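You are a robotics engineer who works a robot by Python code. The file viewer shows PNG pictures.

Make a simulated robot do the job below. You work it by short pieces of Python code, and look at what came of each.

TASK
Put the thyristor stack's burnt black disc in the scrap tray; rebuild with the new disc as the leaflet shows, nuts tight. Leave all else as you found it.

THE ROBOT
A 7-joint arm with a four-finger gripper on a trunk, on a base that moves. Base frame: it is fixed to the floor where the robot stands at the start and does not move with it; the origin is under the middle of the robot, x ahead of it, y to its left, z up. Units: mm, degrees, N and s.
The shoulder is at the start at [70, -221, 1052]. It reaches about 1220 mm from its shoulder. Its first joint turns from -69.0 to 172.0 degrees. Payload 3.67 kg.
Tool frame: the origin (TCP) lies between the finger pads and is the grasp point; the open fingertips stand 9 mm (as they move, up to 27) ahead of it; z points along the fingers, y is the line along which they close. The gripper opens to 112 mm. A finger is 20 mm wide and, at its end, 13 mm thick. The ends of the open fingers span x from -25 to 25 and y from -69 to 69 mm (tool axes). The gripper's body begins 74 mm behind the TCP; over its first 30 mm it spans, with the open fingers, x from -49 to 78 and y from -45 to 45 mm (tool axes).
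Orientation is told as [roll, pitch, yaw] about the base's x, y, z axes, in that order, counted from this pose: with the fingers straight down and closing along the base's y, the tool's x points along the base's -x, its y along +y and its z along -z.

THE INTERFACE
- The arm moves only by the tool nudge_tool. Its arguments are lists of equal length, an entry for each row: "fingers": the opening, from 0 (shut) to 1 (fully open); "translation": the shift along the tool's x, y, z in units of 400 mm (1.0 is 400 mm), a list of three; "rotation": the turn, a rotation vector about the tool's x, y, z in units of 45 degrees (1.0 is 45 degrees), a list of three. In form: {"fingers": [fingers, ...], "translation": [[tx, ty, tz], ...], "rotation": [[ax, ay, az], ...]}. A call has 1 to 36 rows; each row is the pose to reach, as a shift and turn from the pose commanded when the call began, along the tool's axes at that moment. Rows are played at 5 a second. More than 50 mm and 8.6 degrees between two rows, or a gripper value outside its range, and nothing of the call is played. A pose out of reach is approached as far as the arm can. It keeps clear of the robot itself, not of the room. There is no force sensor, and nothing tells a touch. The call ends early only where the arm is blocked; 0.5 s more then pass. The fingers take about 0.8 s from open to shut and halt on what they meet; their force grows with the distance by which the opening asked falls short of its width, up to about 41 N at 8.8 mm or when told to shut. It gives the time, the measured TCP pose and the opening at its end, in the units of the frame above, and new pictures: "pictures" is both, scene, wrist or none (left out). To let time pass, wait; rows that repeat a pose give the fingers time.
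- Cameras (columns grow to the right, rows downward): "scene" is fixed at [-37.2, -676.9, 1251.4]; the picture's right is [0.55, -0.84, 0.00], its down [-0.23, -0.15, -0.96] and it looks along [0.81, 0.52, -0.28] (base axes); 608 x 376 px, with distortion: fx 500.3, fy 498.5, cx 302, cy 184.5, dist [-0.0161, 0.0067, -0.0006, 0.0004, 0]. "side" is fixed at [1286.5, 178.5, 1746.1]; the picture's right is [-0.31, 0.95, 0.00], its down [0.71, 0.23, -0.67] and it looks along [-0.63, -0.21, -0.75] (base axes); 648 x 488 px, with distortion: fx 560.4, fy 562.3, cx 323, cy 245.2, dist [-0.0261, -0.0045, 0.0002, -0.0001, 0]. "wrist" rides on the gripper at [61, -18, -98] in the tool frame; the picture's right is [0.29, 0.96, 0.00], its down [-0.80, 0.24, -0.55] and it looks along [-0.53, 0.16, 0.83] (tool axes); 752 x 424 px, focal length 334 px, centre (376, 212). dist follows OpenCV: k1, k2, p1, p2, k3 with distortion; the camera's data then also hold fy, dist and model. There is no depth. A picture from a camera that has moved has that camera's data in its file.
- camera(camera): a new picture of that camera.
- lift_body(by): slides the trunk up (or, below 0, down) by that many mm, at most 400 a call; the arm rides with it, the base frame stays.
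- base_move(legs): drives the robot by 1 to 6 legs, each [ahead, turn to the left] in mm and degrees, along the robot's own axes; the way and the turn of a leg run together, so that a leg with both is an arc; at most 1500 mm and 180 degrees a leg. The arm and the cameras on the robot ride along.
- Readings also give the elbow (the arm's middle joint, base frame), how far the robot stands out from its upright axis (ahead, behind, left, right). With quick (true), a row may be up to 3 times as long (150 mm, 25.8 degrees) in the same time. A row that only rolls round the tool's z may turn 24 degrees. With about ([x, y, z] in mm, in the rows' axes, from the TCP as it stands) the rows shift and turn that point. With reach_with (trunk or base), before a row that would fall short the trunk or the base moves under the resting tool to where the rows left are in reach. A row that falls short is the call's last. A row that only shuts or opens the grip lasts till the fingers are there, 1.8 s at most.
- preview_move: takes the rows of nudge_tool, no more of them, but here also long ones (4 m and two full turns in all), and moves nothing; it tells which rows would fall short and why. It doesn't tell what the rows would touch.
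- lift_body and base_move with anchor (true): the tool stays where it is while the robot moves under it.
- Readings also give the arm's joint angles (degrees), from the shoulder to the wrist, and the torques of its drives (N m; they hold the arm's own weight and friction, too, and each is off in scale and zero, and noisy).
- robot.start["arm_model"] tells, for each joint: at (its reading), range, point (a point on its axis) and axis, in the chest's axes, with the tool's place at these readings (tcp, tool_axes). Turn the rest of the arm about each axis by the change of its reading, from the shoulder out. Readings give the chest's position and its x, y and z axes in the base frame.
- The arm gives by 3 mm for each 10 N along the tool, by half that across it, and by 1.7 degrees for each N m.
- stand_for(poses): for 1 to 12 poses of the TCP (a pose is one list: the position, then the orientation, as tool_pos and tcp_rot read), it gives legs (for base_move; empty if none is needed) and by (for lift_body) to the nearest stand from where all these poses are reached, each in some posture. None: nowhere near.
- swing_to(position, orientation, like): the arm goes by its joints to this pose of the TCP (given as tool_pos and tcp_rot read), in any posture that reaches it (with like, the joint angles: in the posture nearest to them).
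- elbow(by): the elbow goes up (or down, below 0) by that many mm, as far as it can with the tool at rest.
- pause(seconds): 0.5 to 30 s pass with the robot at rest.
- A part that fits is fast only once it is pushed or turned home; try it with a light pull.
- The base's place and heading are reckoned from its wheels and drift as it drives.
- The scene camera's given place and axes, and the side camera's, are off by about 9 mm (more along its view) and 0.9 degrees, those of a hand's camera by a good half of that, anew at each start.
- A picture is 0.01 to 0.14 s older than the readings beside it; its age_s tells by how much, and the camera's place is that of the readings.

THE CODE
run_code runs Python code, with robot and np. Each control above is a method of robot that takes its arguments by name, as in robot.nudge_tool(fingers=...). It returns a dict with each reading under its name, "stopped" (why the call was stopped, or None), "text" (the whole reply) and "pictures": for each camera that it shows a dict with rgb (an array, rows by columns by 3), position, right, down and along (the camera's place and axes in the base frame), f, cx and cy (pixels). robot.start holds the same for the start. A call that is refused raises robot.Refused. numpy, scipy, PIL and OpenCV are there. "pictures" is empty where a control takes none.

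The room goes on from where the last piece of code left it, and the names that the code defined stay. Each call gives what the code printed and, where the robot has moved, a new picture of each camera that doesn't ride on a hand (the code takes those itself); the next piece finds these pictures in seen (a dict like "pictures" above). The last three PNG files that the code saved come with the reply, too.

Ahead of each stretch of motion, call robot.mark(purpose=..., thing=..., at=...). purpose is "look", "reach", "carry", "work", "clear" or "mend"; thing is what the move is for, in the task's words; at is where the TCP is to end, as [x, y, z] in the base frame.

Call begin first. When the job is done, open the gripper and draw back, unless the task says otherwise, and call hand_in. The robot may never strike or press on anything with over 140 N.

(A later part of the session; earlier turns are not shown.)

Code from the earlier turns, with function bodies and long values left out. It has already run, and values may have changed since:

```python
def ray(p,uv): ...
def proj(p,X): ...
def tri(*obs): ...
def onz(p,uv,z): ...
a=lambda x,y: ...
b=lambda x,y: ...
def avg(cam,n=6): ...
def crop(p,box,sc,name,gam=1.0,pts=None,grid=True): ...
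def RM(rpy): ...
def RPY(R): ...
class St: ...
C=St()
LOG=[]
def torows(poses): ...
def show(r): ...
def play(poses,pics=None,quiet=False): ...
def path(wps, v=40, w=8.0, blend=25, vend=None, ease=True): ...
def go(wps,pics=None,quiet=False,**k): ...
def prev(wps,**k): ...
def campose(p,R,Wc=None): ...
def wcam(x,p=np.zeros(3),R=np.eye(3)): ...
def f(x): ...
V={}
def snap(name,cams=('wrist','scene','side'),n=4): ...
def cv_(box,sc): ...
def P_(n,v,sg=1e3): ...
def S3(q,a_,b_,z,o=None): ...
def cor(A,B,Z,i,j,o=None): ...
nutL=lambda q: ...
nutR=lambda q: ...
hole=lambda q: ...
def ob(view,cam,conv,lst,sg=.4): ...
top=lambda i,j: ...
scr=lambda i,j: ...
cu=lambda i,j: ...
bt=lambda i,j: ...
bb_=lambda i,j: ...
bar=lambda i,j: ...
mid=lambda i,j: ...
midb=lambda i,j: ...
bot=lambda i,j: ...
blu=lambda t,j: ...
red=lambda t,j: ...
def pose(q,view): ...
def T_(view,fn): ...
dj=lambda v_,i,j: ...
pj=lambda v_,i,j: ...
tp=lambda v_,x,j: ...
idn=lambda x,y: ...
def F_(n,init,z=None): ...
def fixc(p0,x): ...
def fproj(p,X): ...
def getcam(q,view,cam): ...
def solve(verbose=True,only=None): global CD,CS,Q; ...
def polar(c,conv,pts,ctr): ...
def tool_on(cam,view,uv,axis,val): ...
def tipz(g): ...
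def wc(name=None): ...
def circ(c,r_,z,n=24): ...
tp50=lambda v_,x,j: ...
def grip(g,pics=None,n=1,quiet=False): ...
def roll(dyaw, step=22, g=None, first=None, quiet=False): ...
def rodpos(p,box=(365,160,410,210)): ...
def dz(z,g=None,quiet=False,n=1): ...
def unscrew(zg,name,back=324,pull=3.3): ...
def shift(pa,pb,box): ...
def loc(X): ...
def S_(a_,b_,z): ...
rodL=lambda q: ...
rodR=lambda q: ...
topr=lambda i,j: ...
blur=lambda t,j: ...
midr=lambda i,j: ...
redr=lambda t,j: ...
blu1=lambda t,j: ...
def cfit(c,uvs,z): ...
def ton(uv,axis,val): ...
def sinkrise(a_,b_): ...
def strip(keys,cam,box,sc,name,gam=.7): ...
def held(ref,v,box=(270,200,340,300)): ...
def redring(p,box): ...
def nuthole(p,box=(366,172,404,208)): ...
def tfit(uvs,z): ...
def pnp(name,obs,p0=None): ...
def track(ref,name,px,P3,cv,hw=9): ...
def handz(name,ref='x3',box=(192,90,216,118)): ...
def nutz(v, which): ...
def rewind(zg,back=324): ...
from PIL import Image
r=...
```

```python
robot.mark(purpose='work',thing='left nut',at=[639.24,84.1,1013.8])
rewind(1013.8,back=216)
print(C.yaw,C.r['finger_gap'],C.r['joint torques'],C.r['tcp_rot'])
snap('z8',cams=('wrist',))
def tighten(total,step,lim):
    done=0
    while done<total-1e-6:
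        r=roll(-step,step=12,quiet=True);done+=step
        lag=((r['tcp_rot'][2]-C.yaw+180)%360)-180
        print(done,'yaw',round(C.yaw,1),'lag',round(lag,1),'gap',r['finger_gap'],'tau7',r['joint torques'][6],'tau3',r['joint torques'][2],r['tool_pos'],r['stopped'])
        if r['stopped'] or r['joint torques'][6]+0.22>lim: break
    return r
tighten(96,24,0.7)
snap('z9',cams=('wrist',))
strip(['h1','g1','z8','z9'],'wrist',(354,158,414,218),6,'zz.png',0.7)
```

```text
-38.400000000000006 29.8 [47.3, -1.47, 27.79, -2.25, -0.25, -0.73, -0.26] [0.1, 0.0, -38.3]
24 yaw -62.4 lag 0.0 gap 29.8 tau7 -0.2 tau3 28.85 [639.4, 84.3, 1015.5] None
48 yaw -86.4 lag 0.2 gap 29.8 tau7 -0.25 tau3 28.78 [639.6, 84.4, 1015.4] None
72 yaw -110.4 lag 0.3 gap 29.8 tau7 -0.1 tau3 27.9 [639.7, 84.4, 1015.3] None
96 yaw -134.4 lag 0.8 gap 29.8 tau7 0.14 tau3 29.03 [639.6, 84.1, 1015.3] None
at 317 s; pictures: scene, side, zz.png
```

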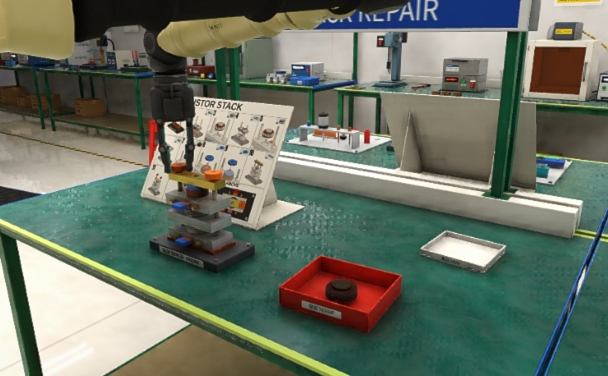

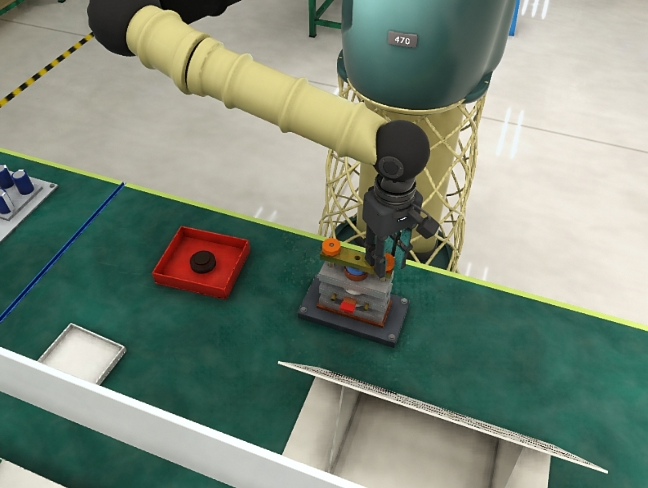

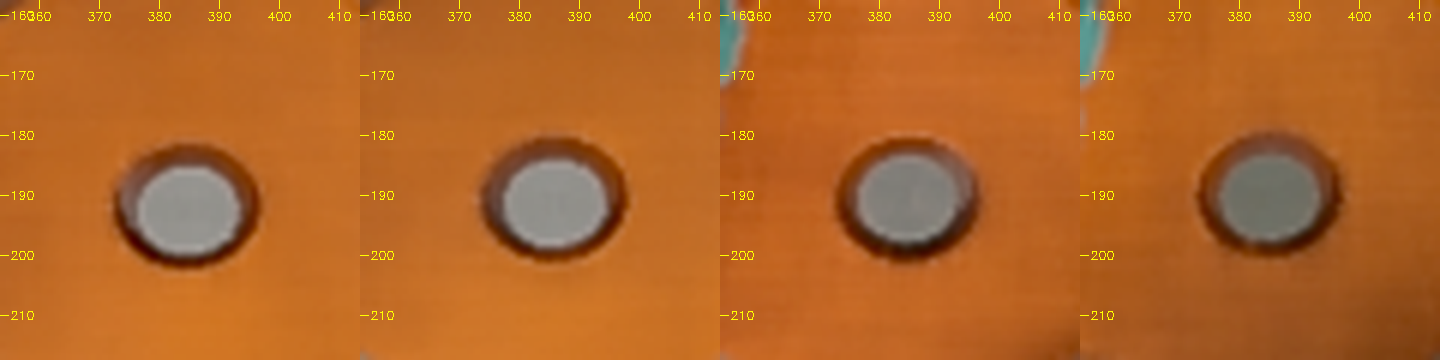

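```python
for i,(p,rpy,g,r) in enumerate(LOG[:50]):
    print(i,np.round(p,1),np.round(rpy,1),g,r['tool_pos'],r['tcp_rot'],r['finger_gap'],r['joint torques'][2],r['joint torques'][6],r['joint angles'][6])
```

```text
0 [ 640.  110. 1125.] [  0. -26.   0.] 112.0 [641.6, 110.4, 1126.6] [0.2, -25.9, 0.0] 112.0 25.1 -0.24 -91.2
1 [ 645.   90. 1095.] [  0.   0. -80.] 112.0 [645.5, 90.3, 1096.0] [-0.1, 0.0, -80.0] 112.0 27.96 -0.15 -15.8
2 [ 647.   85. 1075.] [   0.    0. -165.] 112.0 [648.2, 85.9, 1075.9] [0.0, 0.1, -165.0] 112.0 28.82 -0.34 69.0
3 [ 639.2   84.3 1013.5] [  0.    0.  105.6] 50.0 [640.7, 84.1, 1014.9] [0.1, -0.1, 105.5] 50.1 28.54 -0.32 159.6
4 [ 639.2   84.3 1013.5] [  0.    0.  105.6] 0 [640.5, 83.5, 1014.1] [0.1, -0.2, 105.5] 31.8 26.15 -0.24 159.6
5 [ 639.2   84.3 1013.5] [   0.     0.  -146.4] 0 [640.2, 83.3, 1015.1] [-0.4, -0.1, -146.4] 31.8 28.5 -0.22 51.5
6 [ 639.2   84.3 1013.5] [ 0.   0.  69.6] 0 [640.6, 84.5, 1016.6] [-0.3, 0.0, 69.8] 31.8 25.62 -0.18 -164.3
7 [ 639.2   84.3 1018. ] [ 0.   0.  69.6] 0 [640.6, 84.5, 1016.6] [-0.3, 0.0, 69.8] 31.8 33.16 -0.32 -164.2
8 [ 639.2   84.3 1014.8] [ 0.   0.  69.6] 47 [639.8, 84.7, 1016.2] [0.0, 0.3, 69.9] 47.8 28.09 -0.29 -164.4
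9 [ 639.2   84.3 1014.8] [  0.    0.  105.6] 47 [640.9, 84.4, 1017.3] [-0.2, -0.2, 105.7] 47.8 28.18 -0.18 159.5
10 [ 639.2   84.3 1014.8] [  0.    0.  105.6] 0 [640.6, 84.0, 1017.3] [-0.3, -0.4, 105.6] 29.8 27.43 -0.26 159.6
11 [ 639.2   84.3 1018.2] [  0.    0.  105.6] 0 [640.6, 84.0, 1017.3] [-0.2, -0.3, 105.6] 29.8 33.46 -0.14 159.6
12 [ 639.2   84.3 1018.2] [ 0.   0.  69.6] 0 [640.4, 85.1, 1017.8] [-0.1, 0.1, 69.8] 29.8 32.94 -0.19 -164.4
13 [ 639.2   84.3 1016.2] [ 0.   0.  69.6] 47 [640.3, 84.4, 1016.8] [0.0, 0.0, 69.8] 46.8 27.65 -0.22 -164.5
14 [ 639.2   84.3 1016.2] [  0.    0.  105.6] 47 [640.2, 84.1, 1017.0] [0.1, 0.0, 105.3] 46.8 28.07 -0.38 160.0
15 [ 639.2   84.3 1016.2] [  0.    0.  105.6] 0 [641.2, 83.7, 1018.5] [0.0, -0.1, 105.5] 29.9 27.29 -0.19 159.8
16 [ 639.2   84.3 1019.5] [  0.    0.  105.6] 0 [641.2, 83.7, 1018.5] [0.0, -0.1, 105.5] 29.9 33.23 -0.18 159.8
17 [ 639.2   84.3 1019.5] [ 0.   0.  69.6] 0 [640.5, 84.3, 1018.7] [-0.1, -0.2, 69.8] 29.9 33.16 -0.23 -164.5
18 [ 639.2   84.3 1017.6] [ 0.   0.  69.6] 47 [640.9, 84.5, 1018.8] [0.0, -0.1, 69.9] 46.7 28.0 -0.26 -164.6
19 [ 639.2   84.3 1017.6] [  0.    0.  105.6] 47 [640.1, 84.5, 1019.0] [0.0, -0.1, 105.7] 46.7 27.5 -0.23 159.5
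20 [ 639.2   84.3 1017.6] [  0.    0.  105.6] 0 [640.4, 84.2, 1018.7] [0.0, -0.2, 105.7] 30.4 26.35 -0.2 159.4
21 [ 639.2   84.3 1020.8] [  0.    0.  105.6] 0 [640.4, 84.2, 1018.7] [0.1, -0.1, 105.7] 30.4 35.64 -0.24 159.5
22 [ 639.2   84.3 1020.8] [ 0.   0.  69.6] 0 [640.3, 84.8, 1020.7] [0.2, 0.0, 69.9] 30.4 33.32 -0.19 -164.5
23 [ 639.2   84.3 1018.9] [ 0.   0.  69.6] 47 [640.1, 84.5, 1019.5] [0.2, -0.1, 69.8] 47.4 27.03 -0.15 -164.5
24 [ 639.2   84.3 1018.9] [  0.    0.  105.6] 47 [639.8, 84.4, 1019.9] [0.1, -0.3, 105.7] 47.4 27.45 -0.3 159.6
25 [ 639.2   84.3 1018.9] [  0.    0.  105.6] 0 [639.8, 83.6, 1020.1] [-0.2, -0.1, 105.7] 31.6 26.99 -0.23 159.7
26 [ 639.2   84.3 1022.2] [  0.    0.  105.6] 0 [639.8, 83.6, 1020.1] [-0.1, -0.1, 105.7] 31.6 32.44 -0.32 159.7
27 [ 639.2   84.3 1022.2] [ 0.   0.  69.6] 0 [641.7, 84.7, 1024.0] [0.1, -0.2, 69.6] 31.6 28.48 -0.25 -164.4
28 [555. 200. 858.] [  0.    0.  -74.4] 0.0 [556.9, 200.4, 859.6] [0.3, -0.1, -74.4] 31.6 26.9 -0.28 -7.5
29 [555.  200.  852.6] [  0.    0.  -74.4] 0.0 [557.4, 198.4, 853.2] [0.3, -0.1, -74.3] 31.6 27.44 -0.19 -7.5
30 [555.  200.  851.4] [  0.    0.  -74.4] 0.0 [556.6, 201.0, 853.7] [0.3, -0.1, -74.3] 31.6 27.09 -0.27 -7.4
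31 [555.  200.  851.4] [  0.    0.  -74.4] 50 [556.8, 200.9, 853.5] [0.3, -0.1, -74.3] 49.6 27.26 -0.28 -7.5
32 [ 634.4  -15.9 1013.5] [  0.    0.  105.6] 50.0 [635.3, -16.0, 1013.8] [-0.1, 0.3, 105.6] 49.6 27.79 -0.29 155.4
33 [ 634.4  -15.9 1013.5] [  0.    0.  105.6] 0 [636.1, -14.6, 1015.4] [-0.2, 0.2, 105.6] 31.5 25.68 -0.25 155.4
34 [ 634.4  -15.9 1016.8] [  0.    0.  105.6] 0 [636.1, -14.6, 1015.4] [-0.2, 0.2, 105.6] 31.5 30.87 -0.23 155.4
35 [ 634.4  -15.9 1016.8] [ 0.   0.  69.6] 0 [635.7, -15.4, 1015.4] [-0.2, 0.0, 69.9] 31.5 30.39 -0.2 -168.8
36 [ 634.4  -15.9 1014.8] [ 0.   0.  69.6] 47 [635.2, -16.8, 1016.1] [-0.2, 0.0, 69.9] 47.8 27.07 -0.15 -168.9
37 [ 634.4  -15.9 1014.8] [  0.    0.  105.6] 47 [635.2, -15.9, 1016.6] [0.1, -0.2, 105.5] 47.8 27.13 -0.21 155.4
38 [ 634.4  -15.9 1014.8] [  0.    0.  105.6] 0 [637.2, -15.6, 1016.7] [0.1, -0.1, 105.4] 30.6 27.6 -0.13 155.4
39 [ 634.4  -15.9 1018.2] [  0.    0.  105.6] 0 [637.3, -15.6, 1016.7] [0.1, -0.1, 105.5] 30.6 32.72 -0.19 155.4
40 [ 634.4  -15.9 1018.2] [ 0.   0.  69.6] 0 [635.4, -16.4, 1017.1] [0.0, -0.1, 69.7] 30.6 32.01 -0.28 -168.8
41 [ 634.4  -15.9 1016.2] [ 0.   0.  69.6] 47 [635.8, -16.6, 1016.9] [0.0, -0.1, 69.7] 47.2 27.03 -0.33 -168.9
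42 [ 634.4  -15.9 1016.2] [  0.    0.  105.6] 47 [635.9, -16.5, 1017.5] [-0.1, -0.1, 105.4] 47.2 26.79 -0.14 155.5
43 [ 634.4  -15.9 1016.2] [  0.    0.  105.6] 0 [636.4, -16.8, 1017.3] [-0.2, -0.2, 105.7] 30.0 26.98 -0.2 155.2
44 [ 634.4  -15.9 1019.5] [  0.    0.  105.6] 0 [636.4, -16.8, 1017.3] [-0.2, -0.3, 105.7] 30.0 34.98 -0.18 155.3
45 [ 634.4  -15.9 1019.5] [ 0.   0.  69.6] 0 [636.2, -16.3, 1018.0] [-0.2, 0.1, 69.9] 30.0 34.34 -0.18 -168.9
46 [ 634.4  -15.9 1017.6] [ 0.   0.  69.6] 47 [635.0, -15.9, 1018.6] [-0.1, 0.2, 69.6] 46.4 27.85 -0.22 -168.5
47 [ 634.4  -15.9 1017.6] [  0.    0.  105.6] 47 [634.2, -14.5, 1018.4] [0.1, 0.0, 105.6] 46.4 27.17 -0.24 155.4
48 [ 634.4  -15.9 1017.6] [  0.    0.  105.6] 0 [634.9, -15.8, 1020.8] [-0.2, 0.0, 105.4] 30.3 25.57 -0.22 155.4
49 [ 634.4  -15.9 1020.8] [  0.    0.  105.6] 0 [634.9, -15.8, 1020.8] [-0.1, 0.0, 105.5] 30.3 31.15 -0.09 155.4
at 317 s; pictures: none, as the robot has not moved
```

```python
tighten(48,12,0.75)
snap('z10',cams=('wrist',))
strip(['h1','g1','z9','z10'],'wrist',(354,158,414,218),6,'zz.png',0.7)
strip(['z8','z9','z10'],'wrist',(320,120,450,250),4,'zz2.png',0.7)
```

```text
12 yaw -146.4 lag 1.4 gap 30.1 tau7 0.28 tau3 28.16 [639.6, 84.1, 1015.3] None
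24 yaw -158.4 lag 1.7 gap 30.1 tau7 0.31 tau3 28.15 [639.7, 84.0, 1015.3] None
36 yaw -170.4 lag 1.6 gap 30.6 tau7 0.44 tau3 28.59 [639.6, 84.0, 1015.2] None
48 yaw -182.4 lag 2.3 gap 30.7 tau7 0.6 tau3 27.77 [639.6, 84.1, 1015.2] None
at 319 s; pictures: scene, side, zz.png, zz2.png
```

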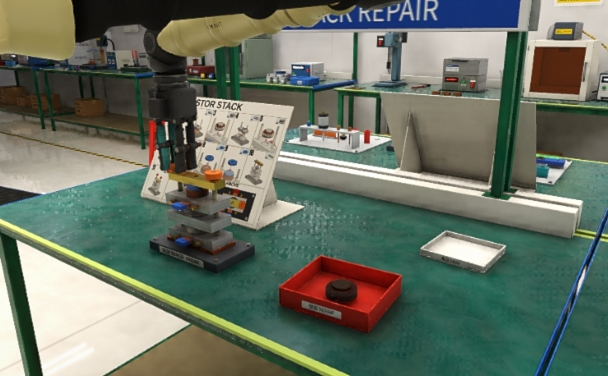

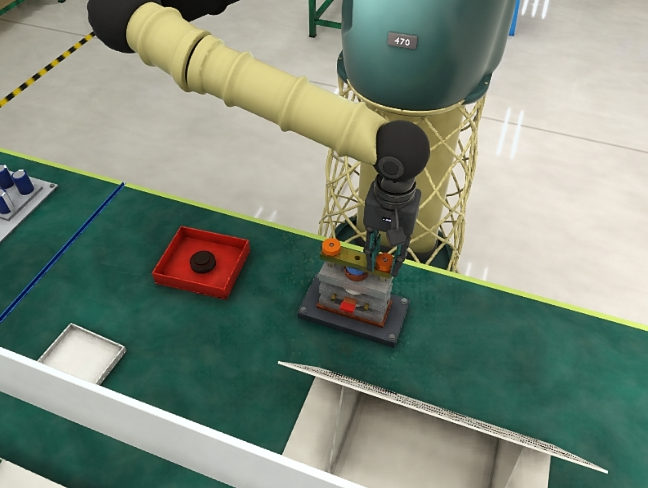

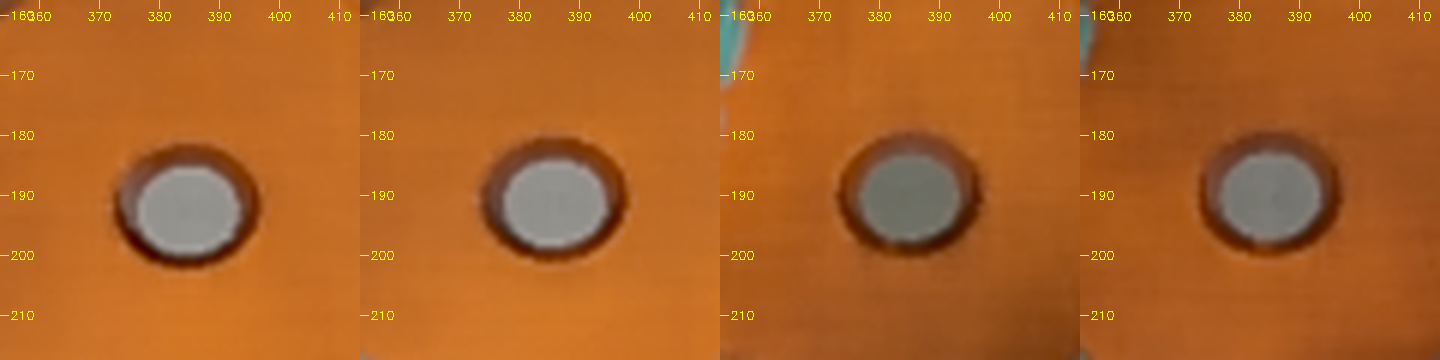

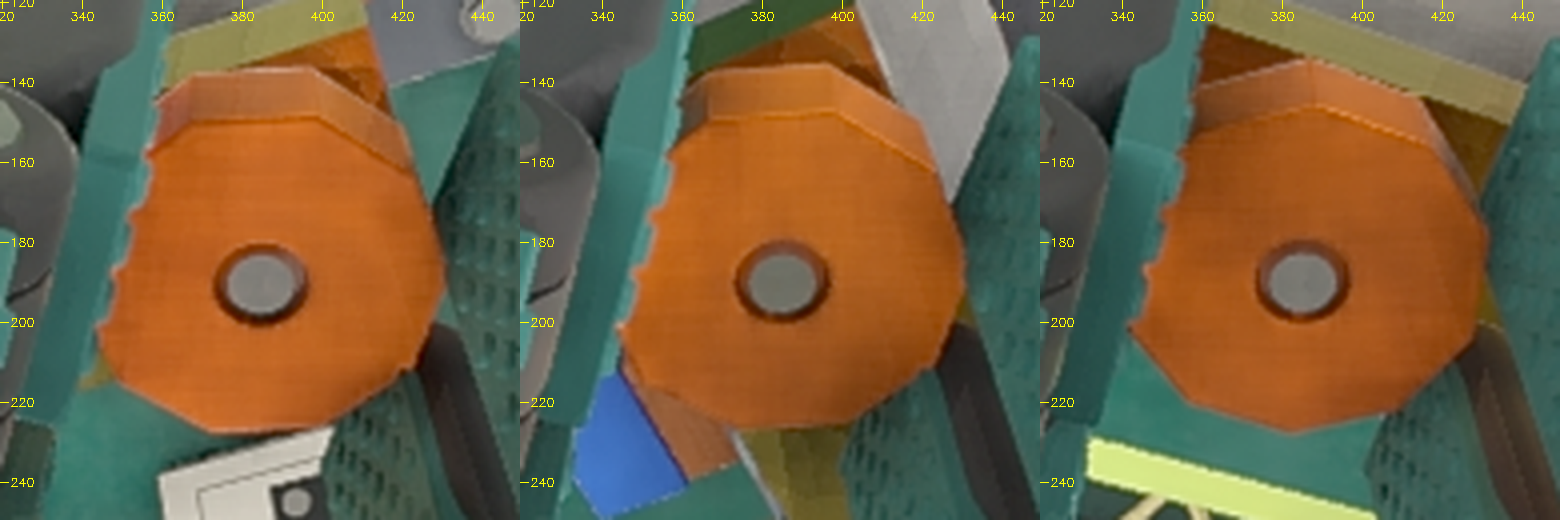

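```python
import cv2
def rectnut(name,half=20,res=0.08,ztop=999.2):
    pic=V[name]['wrist']
    c=onz(pic,nuthole(pic)[0],ztop)
    xs=np.arange(-half,half,res)
    # image right = -y (robot's right), image down = -x
    U,W=np.meshgrid(xs,xs)
    X=np.stack([c[0]-W,c[1]-U,np.full_like(U,ztop)],-1).reshape(-1,3)
    d=X-np.array(pic['position'])
    zc=d@np.array(pic['along']);u=pic['cx']+pic['f']*(d@np.array(pic['right']))/zc;v=pic['cy']+pic['f']*(d@np.array(pic['down']))/zc
    im=cv2.remap(np.asarray(pic['rgb'],np.float32),u.reshape(U.shape).astype(np.float32),v.reshape(U.shape).astype(np.float32),cv2.INTER_CUBIC)
    return im
ims=[rectnut(k) for k in ('g1','z7','z8','z9','z10')]
def hp(im):
    g=im[...,0]
    h=cv2.GaussianBlur(g,(0,0),1.5)-cv2.GaussianBlur(g,(0,0),14)
    return np.repeat(np.clip(128+h*25,0,255)[...,None],3,2)
out=np.vstack([np.hstack(ims),np.hstack([hp(i) for i in ims])])
Image.fromarray(np.clip(out,0,255).astype(np.uint8)).resize((2000,800)).save('rn.png')
```

```text
at 319 s; pictures: rn.png
```

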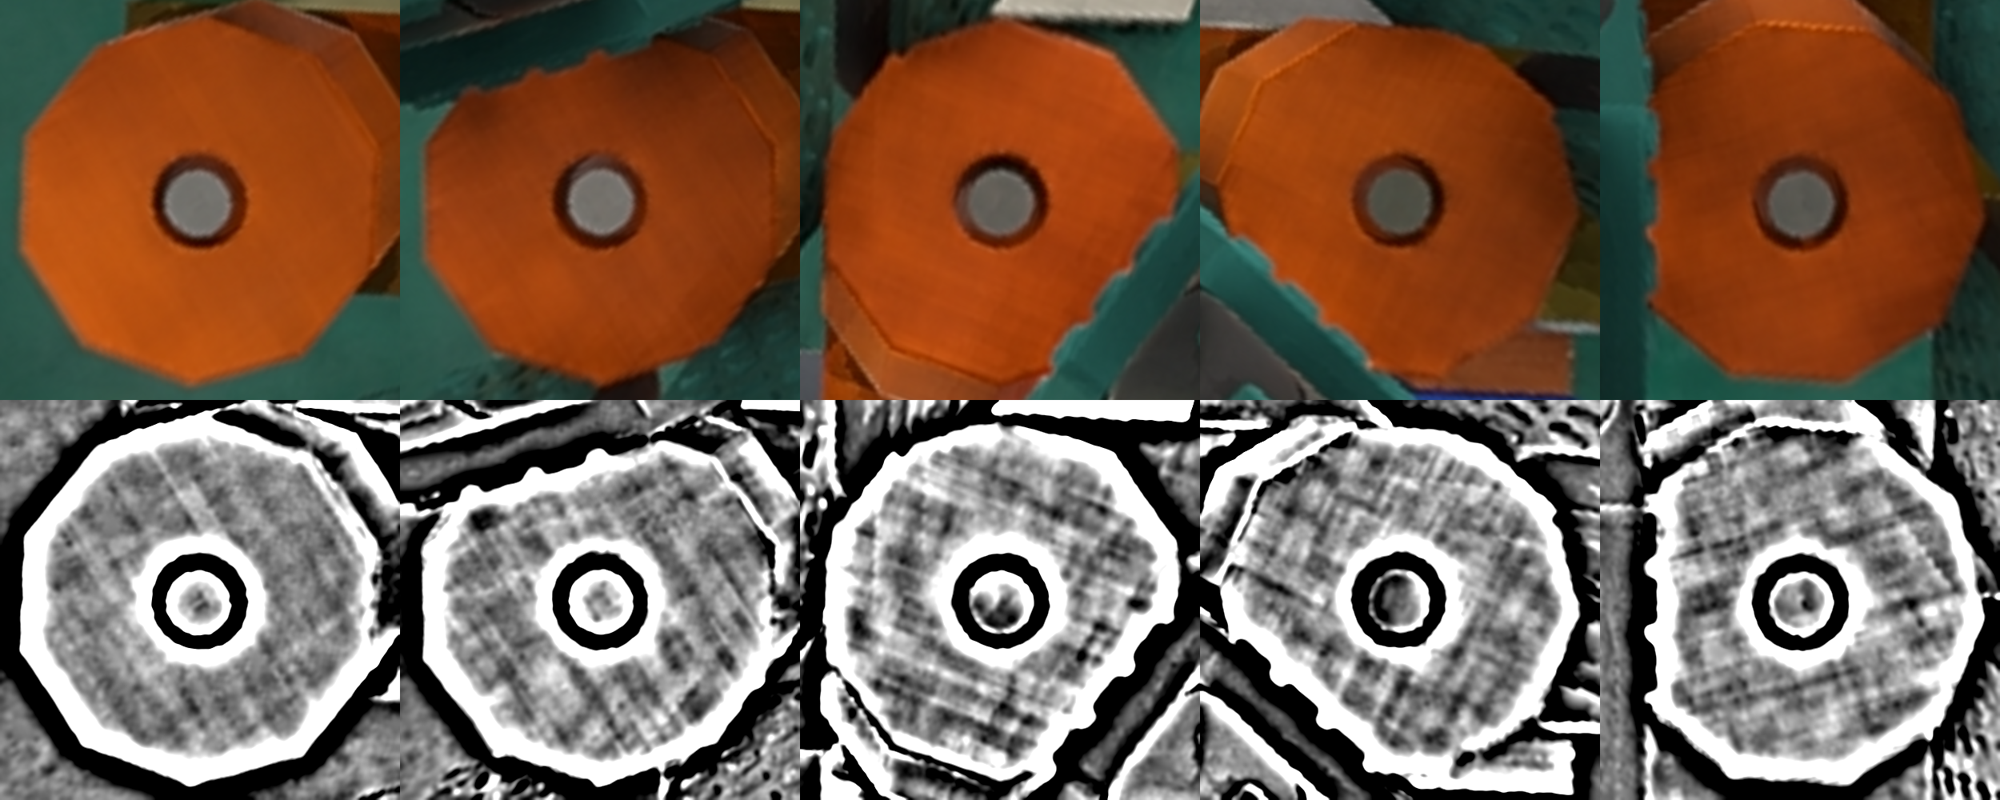

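```python
from scipy.ndimage import map_coordinates
def nutang(name,res=0.08,show_=False):
    im=rectnut(name,res=res);n=im.shape[0];c=n/2
    g=cv2.GaussianBlur(im,(0,0),1.5)
    gx=np.stack([cv2.Sobel(g[...,k],cv2.CV_32F,1,0,ksize=3) for k in range(3)],-1);gy=np.stack([cv2.Sobel(g[...,k],cv2.CV_32F,0,1,ksize=3) for k in range(3)],-1)
    yy,xx=np.mgrid[:n,:n];rr=np.hypot(xx-c,yy-c)*res
    # only edges between orange top and a non-orange background, away from the fingers
    k=0
    mag=np.hypot(gx[...,k],gy[...,k]);ang=np.arctan2(gy[...,k],gx[...,k]);rad=np.arctan2(yy-c,xx-c)
    da=np.abs((ang-rad+2*np.pi)%(2*np.pi)-np.pi)
    m=(rr>16.6)&(rr<18.9)&(da<np.radians(24))&(mag>25)
    z=(mag[m]**1*np.exp(1j*10*ang[m])).sum()
    return np.degrees(np.angle(z))/10%36,abs(z)/mag[m].sum()
for k in ('g1','h1','y4','z3','z4','z5','z6','z7','z8','z9','z10'):
    print(k,np.round(nutang(k),2),np.round(V[k]['r']['tcp_rot'],1))
ims=[rectnut(k,res=0.05) for k in ('z9','z10')]
out=np.hstack(ims+[(ims[0]+ims[1])/2])
Image.fromarray(np.clip(255*(np.clip(out,0,255)/255)**.7,0,255).astype(np.uint8)).resize((1950,650)).save('rn.png')
```

```text
g1 [2.48 0.69] [  0.1  -0.1 105.5]
h1 [2.42 0.63] [ -0.1   0.3 105.6]
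y4 [12.87  0.47] [  0.1   0.  105.7]
z3 [35.34  0.55] [-0.4 -0.1 69.7]
z4 [34.74  0.59] [ -0.2   0.  105.7]
z5 [34.55  0.54] [  0.   -0.1 105.5]
z6 [35.46  0.44] [  0.1  -0.1 105.4]
z7 [35.39  0.46] [  0.2   0.1 105.9]
z8 [1.05 0.38] [  0.1   0.  -38.3]
z9 [22.81  0.27] [   0.2   -0.1 -133.6]
z10 [21.94  0.45] [  0.2   0.1 179.9]
at 319 s; pictures: rn.png
```

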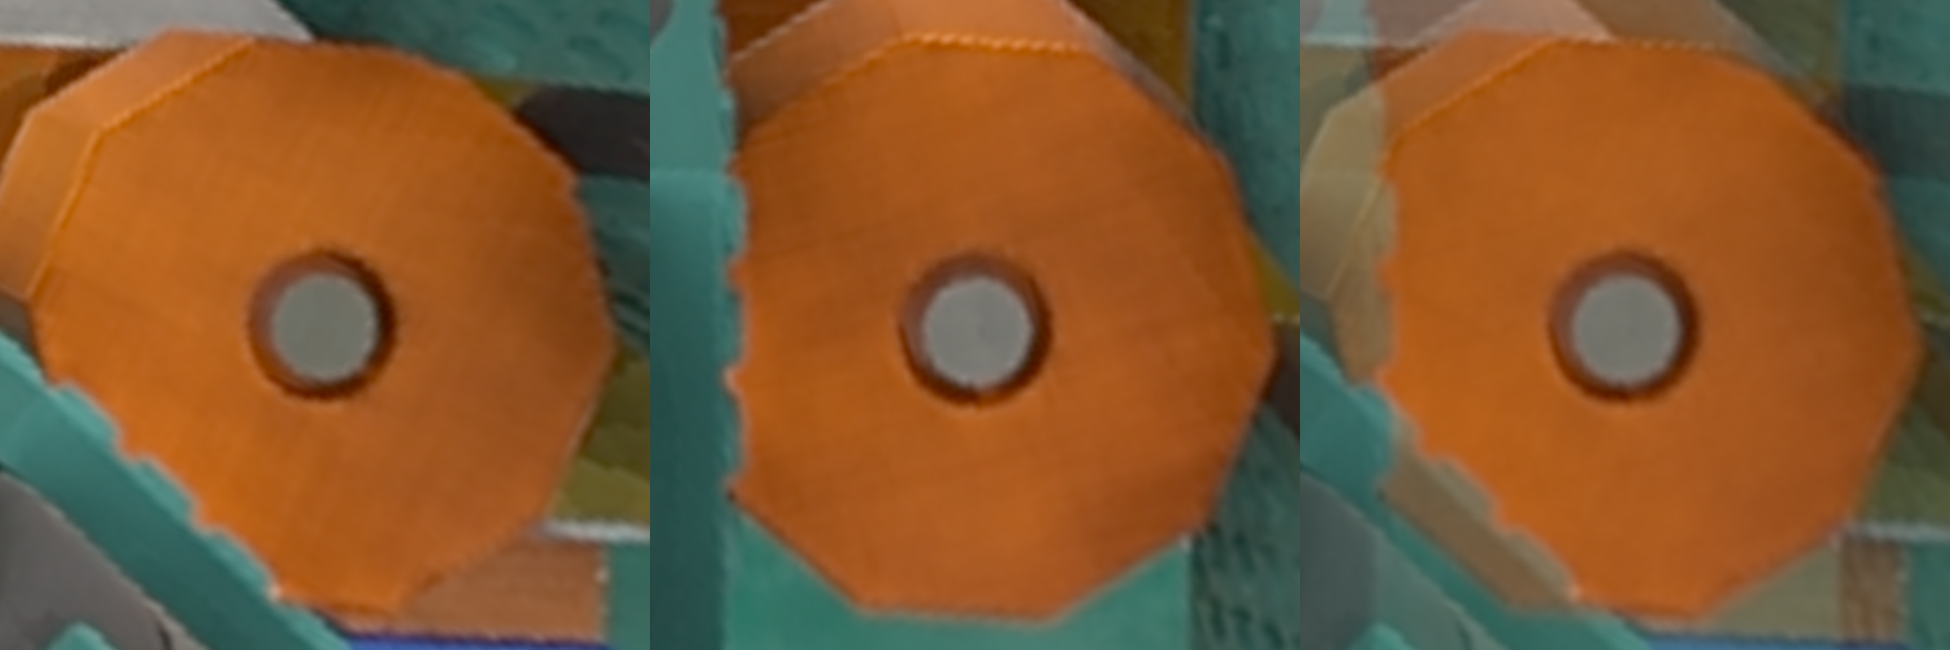

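```python
def edgefit(img,c0,ab,sign,rng=1.6,sel=None):
    # sub-pixel edge points along rays; ellipse of fixed axis ratio -> centre
    pts=[];A=np.radians(np.arange(0,360,6))
    t=np.linspace(-rng,rng,65)
    for a in A:
        d=np.array([np.cos(a)*ab[0],np.sin(a)*ab[1]]);L=np.linalg.norm(d);u=d/L
        P=c0+d+t[:,None]*u
        v=map_coordinates(img,[P[:,1],P[:,0]],order=3)
        g=sign*np.gradient(v,t);i=np.argmax(g)
        w=np.clip(g-0.5*g[i],0,None)
        pts.append(c0+d+u*(w@t/w.sum()))
    pts=np.array(pts,np.float32);e=cv2.fitEllipse(pts)
    return np.array(e[0]),np.array(e[1])/2,pts
def depth(name):
    pic=V[name]['wrist'];im=np.asarray(pic['rgb'],np.float64)
    h0,_=nuthole(pic)
    lum=im@np.array([.3,.59,.11])
    h,hab,_=edgefit(im[...,0],h0,(11.8,10.2),+1);h,hab,_=edgefit(im[...,0],h,(11.8,10.2),+1,1.3)
    B=im[...,2];y0,x0=int(h[1])-10,int(h[0])-11
    sub=B[y0:y0+22,x0:x0+23];m=sub>0.7*np.percentile(sub,90);yy,xx=np.nonzero(m);r0=np.array([xx.mean()+x0,yy.mean()+y0])
    r,rab,_=edgefit(lum,r0,(8.3,7.4),-1);r,rab,_=edgefit(lum,r,(8.3,7.4),-1,1.3)
    return np.round(r-h,2),np.round(hab,2),np.round(rab,2),np.round(h,1)
print([k for k in V.keys()])
for k in ('g1','g1c','h1','y3','y4','z6','z7','z8','z9','z10'):
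    try: print(k,*depth(k))
    except Exception as e: print(k,e)
```

```text
['look', 'start', 'n1', 'n2', 'look0', 'g1', 'g1c', 'g1t', 'g1e', 'g1p', 'g2e', 'g3e', 'g4e', 'g5e', 'pnl', 'pnl2', 'pnl3', 'h1', 'h1e', 'h2e', 'h3e', 'h4e', 'h5e', 'pnr', 'pnr3', 'b0', 'b1', 'b2', 'b3', 'pb', 'pb3', 't0', 't1', 't2', 't3', 't4', 'pt', 'pt3', 'm0', 'm1', 'm2', 'm3', 'm4', 'm5', 'm6', 'm7', 'm80', 'm81', 'm82', 'm9', 'pm', 'pm3', 'd0', 'd1', 'd2', 'd3', 's0', 's1', 'w0', 'w1', 'w2', 'w3', 'w4', 'w5', 'r0', 'r1', 'r2', 'r3', 'r40', 'r41', 'r42', 'r5', 'r6', 'u0', 'u1', 'u2', 'u3', 'u40', 'u41', 'u42', 'u5', 'c0', 'c1', 'c2', 'c3', 'c4', 'x0', 'x1', 'x2', 'x3', 'x4', 'x5', 'y1', 'y2', 'y3', 'y4', 'z0', 'first', 'z1', 'z2', 'z3', 'z4', 'z5', 'z6', 'z7', 'z8', 'z9', 'z10']
g1 [0.13 0.73] [10.38 12.25] [7.27 8.62] [385.9 190.7]
g1c [0.19 0.74] [10.36 12.3 ] [7.36 8.49] [386.6 188.6]
h1 [0.21 0.74] [10.41 12.22] [7.36 8.59] [384.7 191.9]
y3 [ 0.07 -1.63] [10.43 12.2 ] [7.22 8.72] [385.  190.5]
y4 [0.07 0.04] [10.36 12.21] [7.37 8.48] [385.1 190.1]
z6 [-0.32 -1.6 ] [10.59 12.32] [7.23 9.13] [385. 189.]
z7 [ 0.12 -0.05] [10.33 12.27] [7.28 8.38] [385.4 190.4]
z8 [-0.07 -0.18] [10.35 12.06] [7.24 8.46] [384.8 190.8]
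z9 [-0.06  0.48] [10.44 12.09] [7.23 8.48] [385.2 190. ]
z10 [0.09 0.45] [10.46 12.1 ] [7.29 8.38] [385.2 189.8]
at 319 s; pictures: none, as the robot has not moved
```

```python
for k in ('g1t','g1e','h1e'):
    try: print(k,*depth(k),V[k]['r']['tcp_rot'],np.round(nutang(k),2))
    except Exception as e: print(k,e)
cnt=[0]
def tstep(step,tag):
    r=roll(-step,step=12,quiet=True)
    cnt[0]+=1;k=f'{tag}{cnt[0]}';snap(k,cams=('wrist',))
    lag=((r['tcp_rot'][2]-C.yaw+180)%360)-180
    print(k,'yaw',round(C.yaw,1),'lag',round(lag,1),'gap',r['finger_gap'],'tau7',r['joint torques'][6],'nut',np.round(nutang(k),2),'depth',depth(k)[0],r['stopped'])
    return r,k
ks=['z10']
for i in range(3):
    r,k=tstep(6,'zl');ks.append(k)
    if r['stopped'] or r['joint torques'][6]>1.0: break
strip(ks,'wrist',(320,120,450,250),3,'zz2.png',0.7)
```

```text
g1t [-0.09  0.14] [10.48 12.27] [7.29 8.43] [386.8 188.6] [-0.4, -0.1, -146.4] [1.42 0.47]
g1e [ 0.05 -1.01] [10.5  12.34] [7.31 8.52] [386.5 188.6] [-0.3, 0.0, 69.8] [2.45 0.59]
h1e [-0.04 -1.05] [10.57 12.33] [7.54 8.54] [386.5 188.8] [-0.2, 0.0, 69.9] [2.74 0.48]
zl1 yaw -188.4 lag 2.7 gap 31.2 tau7 0.69 nut [26.71  0.4 ] depth [0.09 0.57] None
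zl2 yaw -194.4 lag 2.7 gap 31.2 tau7 0.74 nut [31.21  0.48] depth [0.12 0.51] None
zl3 yaw -200.4 lag 3.0 gap 31.4 tau7 0.84 nut [0.01 0.48] depth [0.09 0.47] None
at 321 s; pictures: scene, side, zz2.png
```

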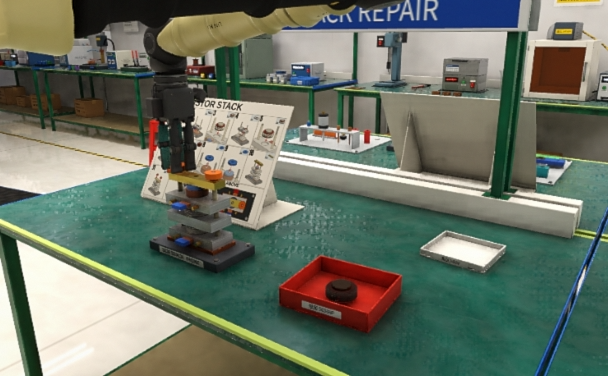

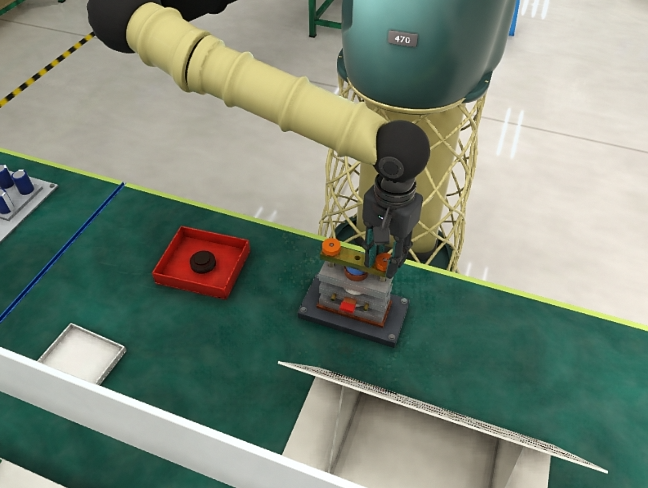

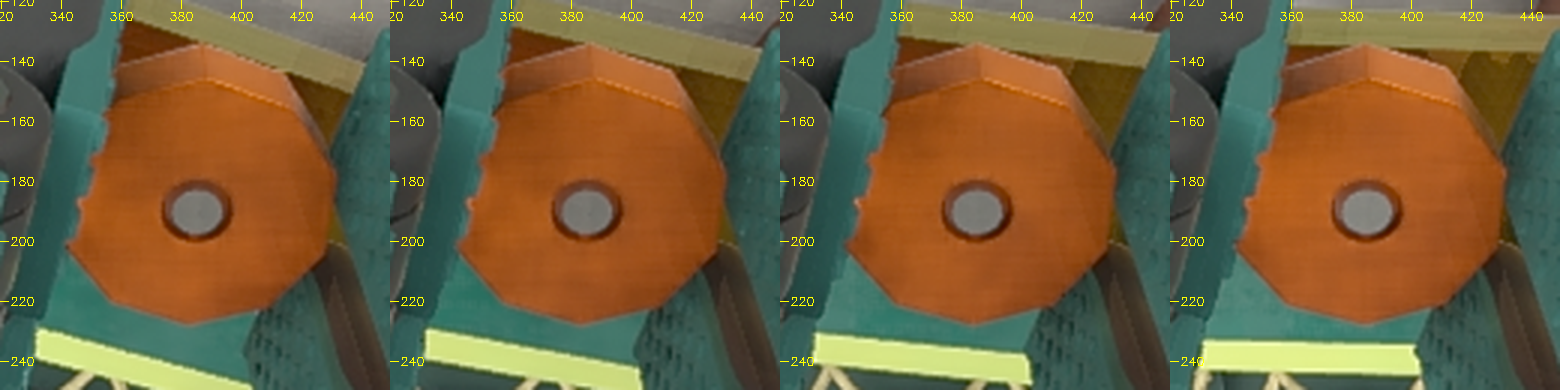

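```python
for k in ('look','look0','n1'):
    print(k,type(V[k]),list(V[k].keys()))
p=V['look']['wrist'] if 'wrist' in V['look'] else V['look']
Image.fromarray(np.clip(p['rgb'],0,255).astype(np.uint8)).resize((1880,1060),Image.BICUBIC).save('lf.png')
```

```text
look <class 'dict'> ['wrist', 'scene', 'side', 'p', 'R', 'r', 'g']
look0 <class 'dict'> ['wrist', 'scene', 'side', 'p', 'R', 'r', 'g']
n1 <class 'dict'> ['wrist', 'scene', 'side', 'p', 'R', 'r', 'g']
at 321 s; pictures: lf.png
```

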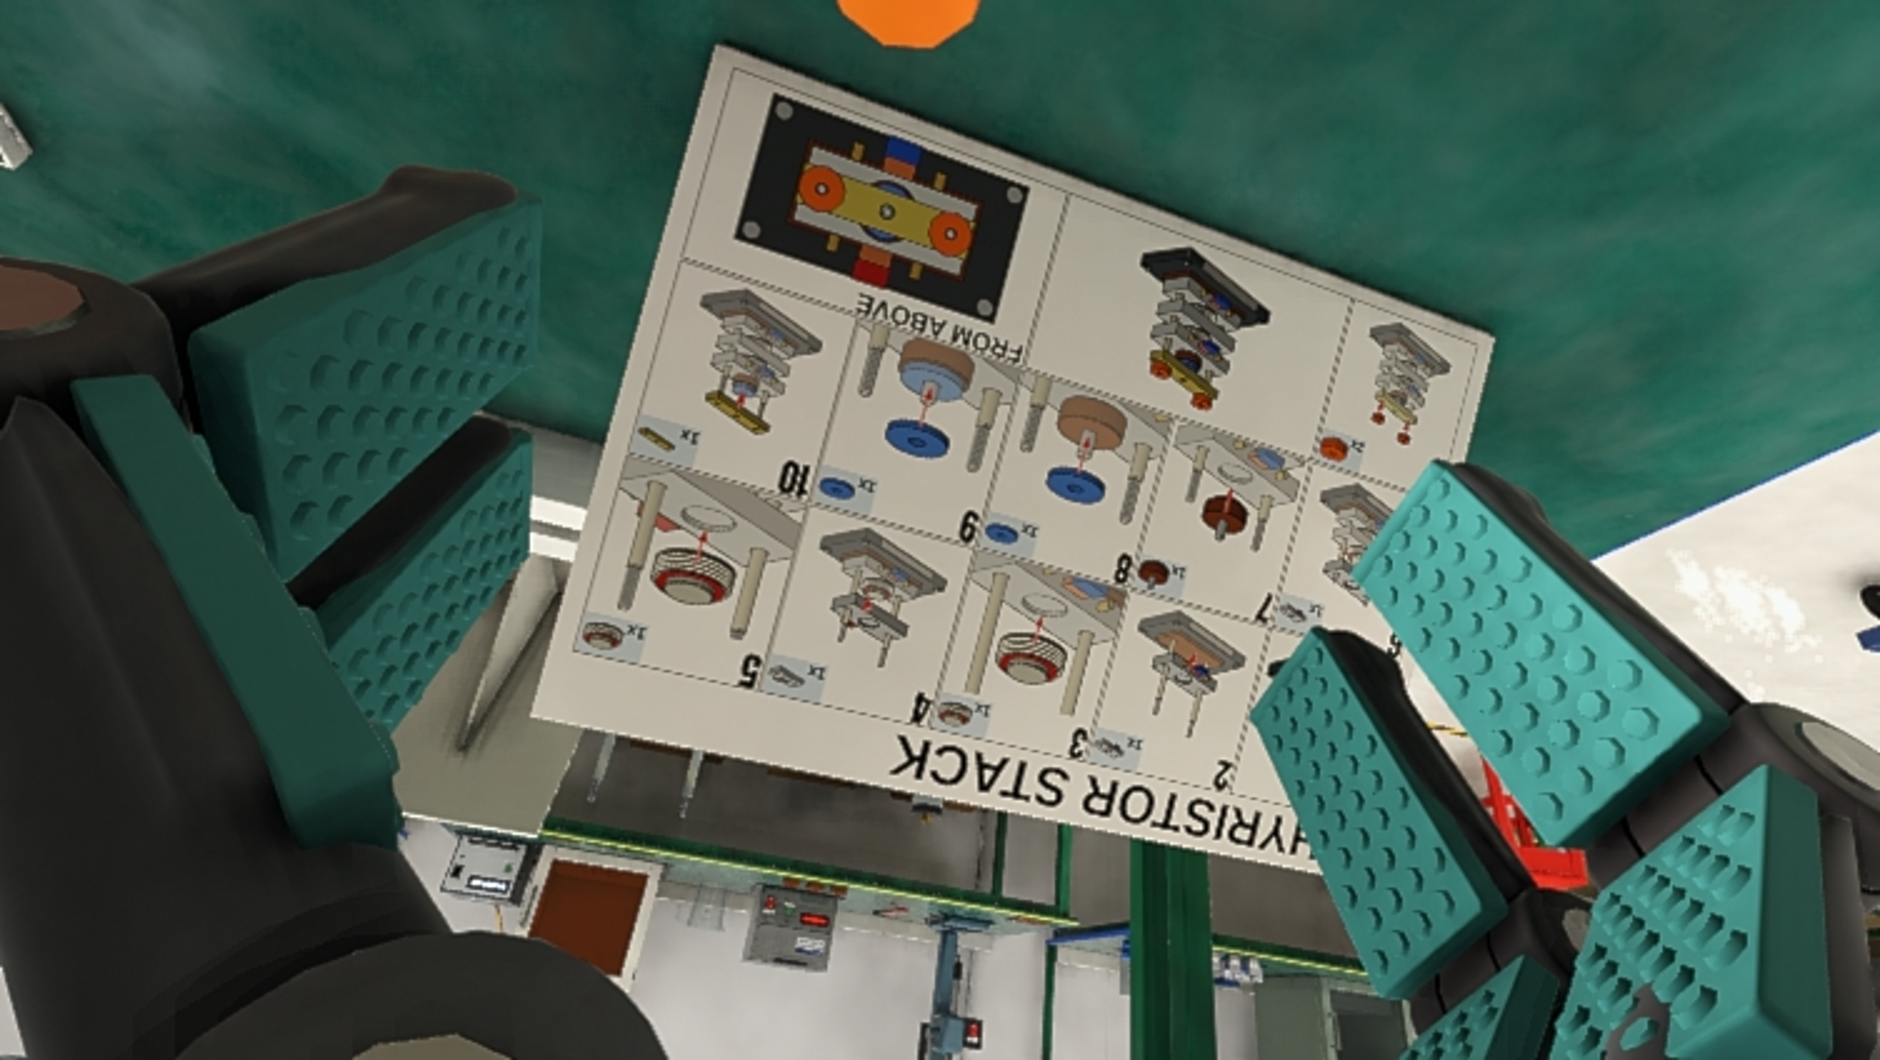

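```python
ims=[rectnut(k) for k in ('h1','y3','y4','z7','zl3')]
Image.fromarray(np.clip(255*(np.clip(np.hstack(ims),0,255)/255)**.7,0,255).astype(np.uint8)).resize((2000,400)).save('rn.png')
for k in ('h1','y1','y2','y3','y4'): print(k,np.round(nutang(k),2))
A=[np.clip(V[k]['wrist']['rgb'],0,255).astype(np.uint8) for k in ('z7','z8','z9','zl3')]
Image.fromarray(np.vstack([np.hstack(A[:2]),np.hstack(A[2:])])).save('w4.png')
```

```text
h1 [2.42 0.63]
y1 [11.34  0.53]
y2 [11.3   0.47]
y3 [11.8   0.51]
y4 [12.87  0.47]
at 321 s; pictures: rn.png, w4.png
```

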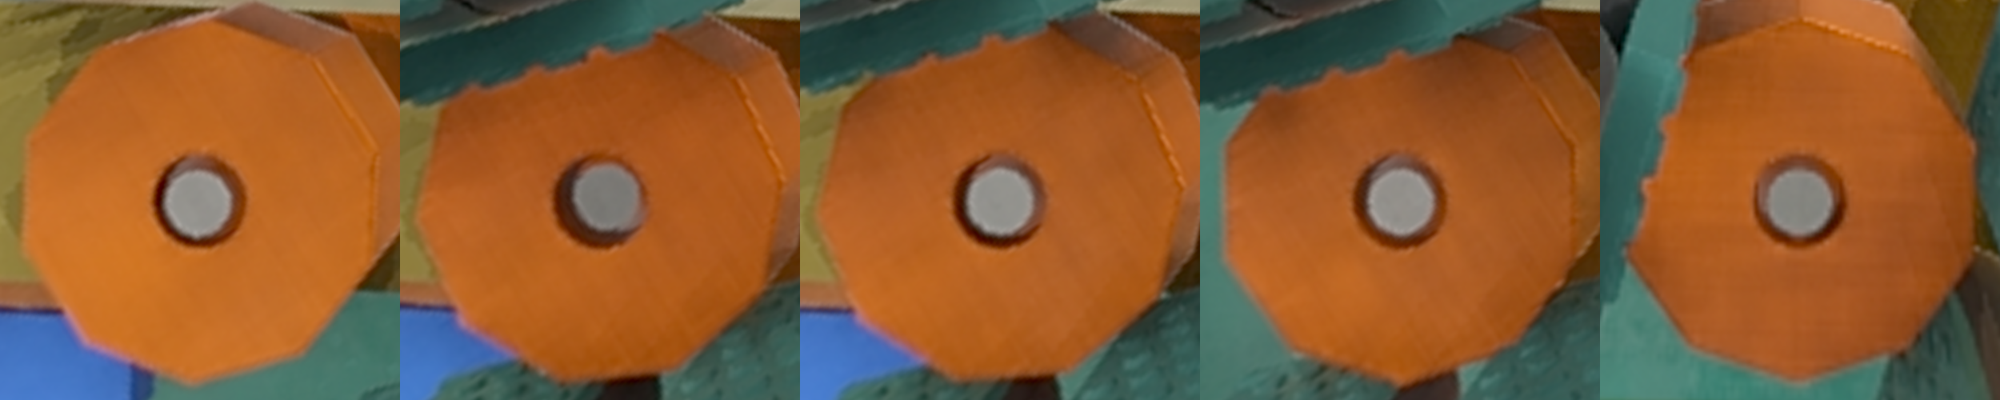

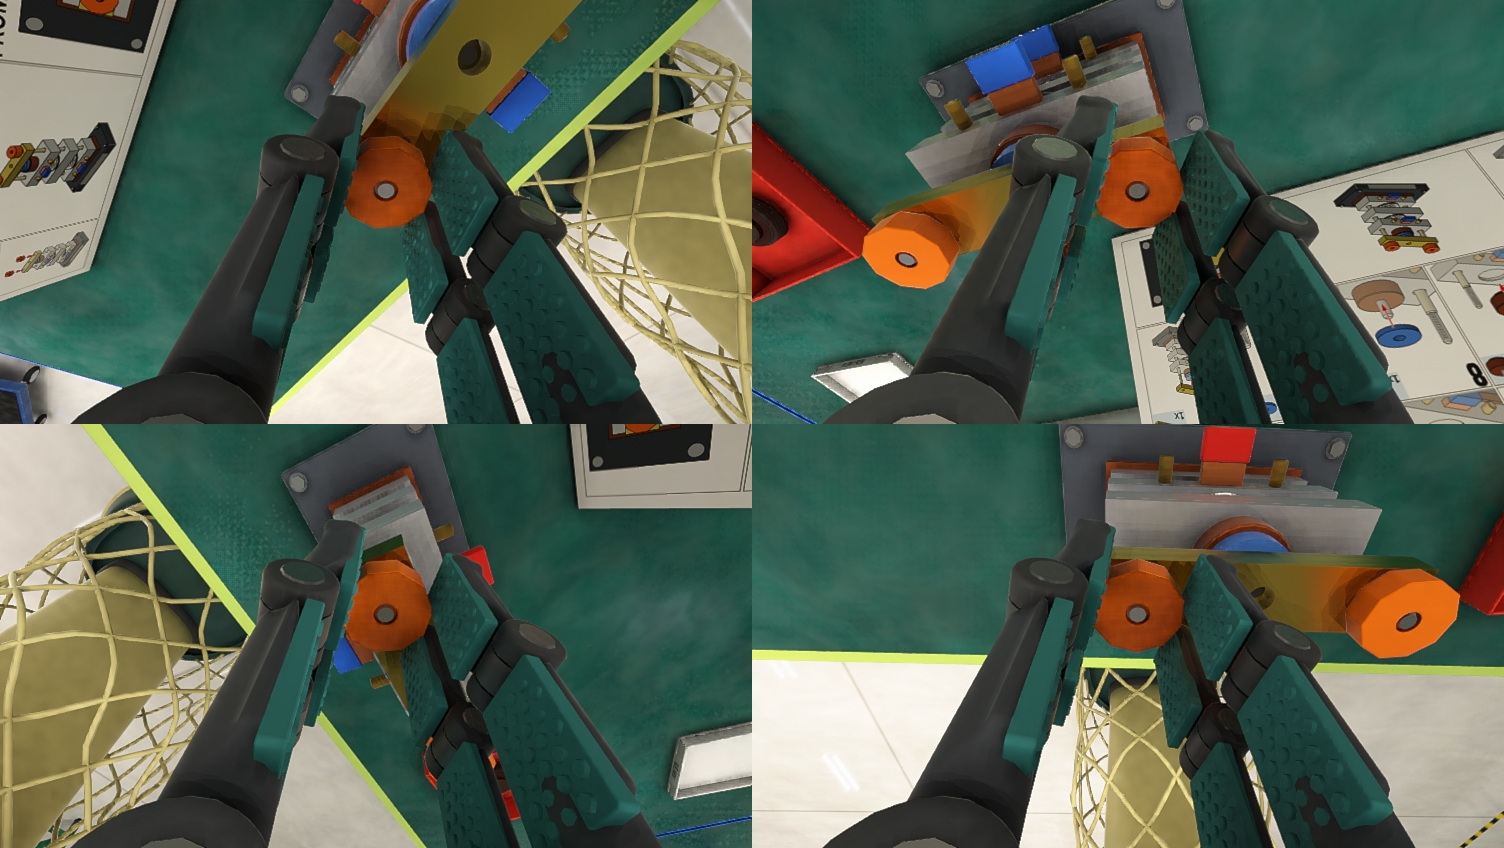

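```python
robot.mark(purpose='clear',thing='left nut',at=[639.24,84.1,1042])
grip(50)
snap('zl_open',cams=('wrist',));print('left after release',np.round(nutang('zl_open'),2),depth('zl_open')[0])
robot.mark(purpose='reach',thing='right nut',at=[634.66,-15.69,1013.8])
y0=C.yaw
go([([639.24,84.1,1045],[0,0,y0+10],50),([634.66,-15.69,1045],[0,0,-58],50),([634.66,-15.69,1013.8],[0,0,-48.9],50)],v=40,w=8,blend=12)
snap('zr0',cams=('wrist',));print(nuthole(V['zr0']['wrist']),np.round(nutang('zr0'),2),depth('zr0')[0])
Image.fromarray(np.clip(V['zr0']['wrist']['rgb'],0,255).astype(np.uint8)).resize((1504,848)).save('zr0.png')
```

```text
t 321.6 pos [639.3, 84.6, 1015.2] rot [0.1, 0.2, 159.8] gap 49.8 stop None | cmd [ 639.24   84.1  1013.8 ] [  0.    0.  159.6] 
  q [96.3, 21.5, 76.6, 107.8, 92.1, 77.9, 105.5] tau [48.02, -1.21, 28.74, -3.31, -0.61, -0.33, -0.28] chest z 1292.1
left after release [0.31 0.59] [0.07 0.45]
t 326.2 pos [635.7, -16.4, 1014.9] rot [-0.1, 0.3, -49.1] gap 49.8 stop None | cmd [ 634.66  -15.69 1013.8 ] [  0.    0.  -48.9] 
  q [95.0, 33.1, 77.7, 114.3, 90.2, 79.5, -50.2] tau [45.3, -1.54, 27.87, -1.54, -0.42, -0.4, -0.15] chest z 1290.6
(array([385.49, 194.43]), array([21.52, 25.16])) [13.7  0.7] [-0.09 -0.17]
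at 326 s; pictures: scene, side, zr0.png
```

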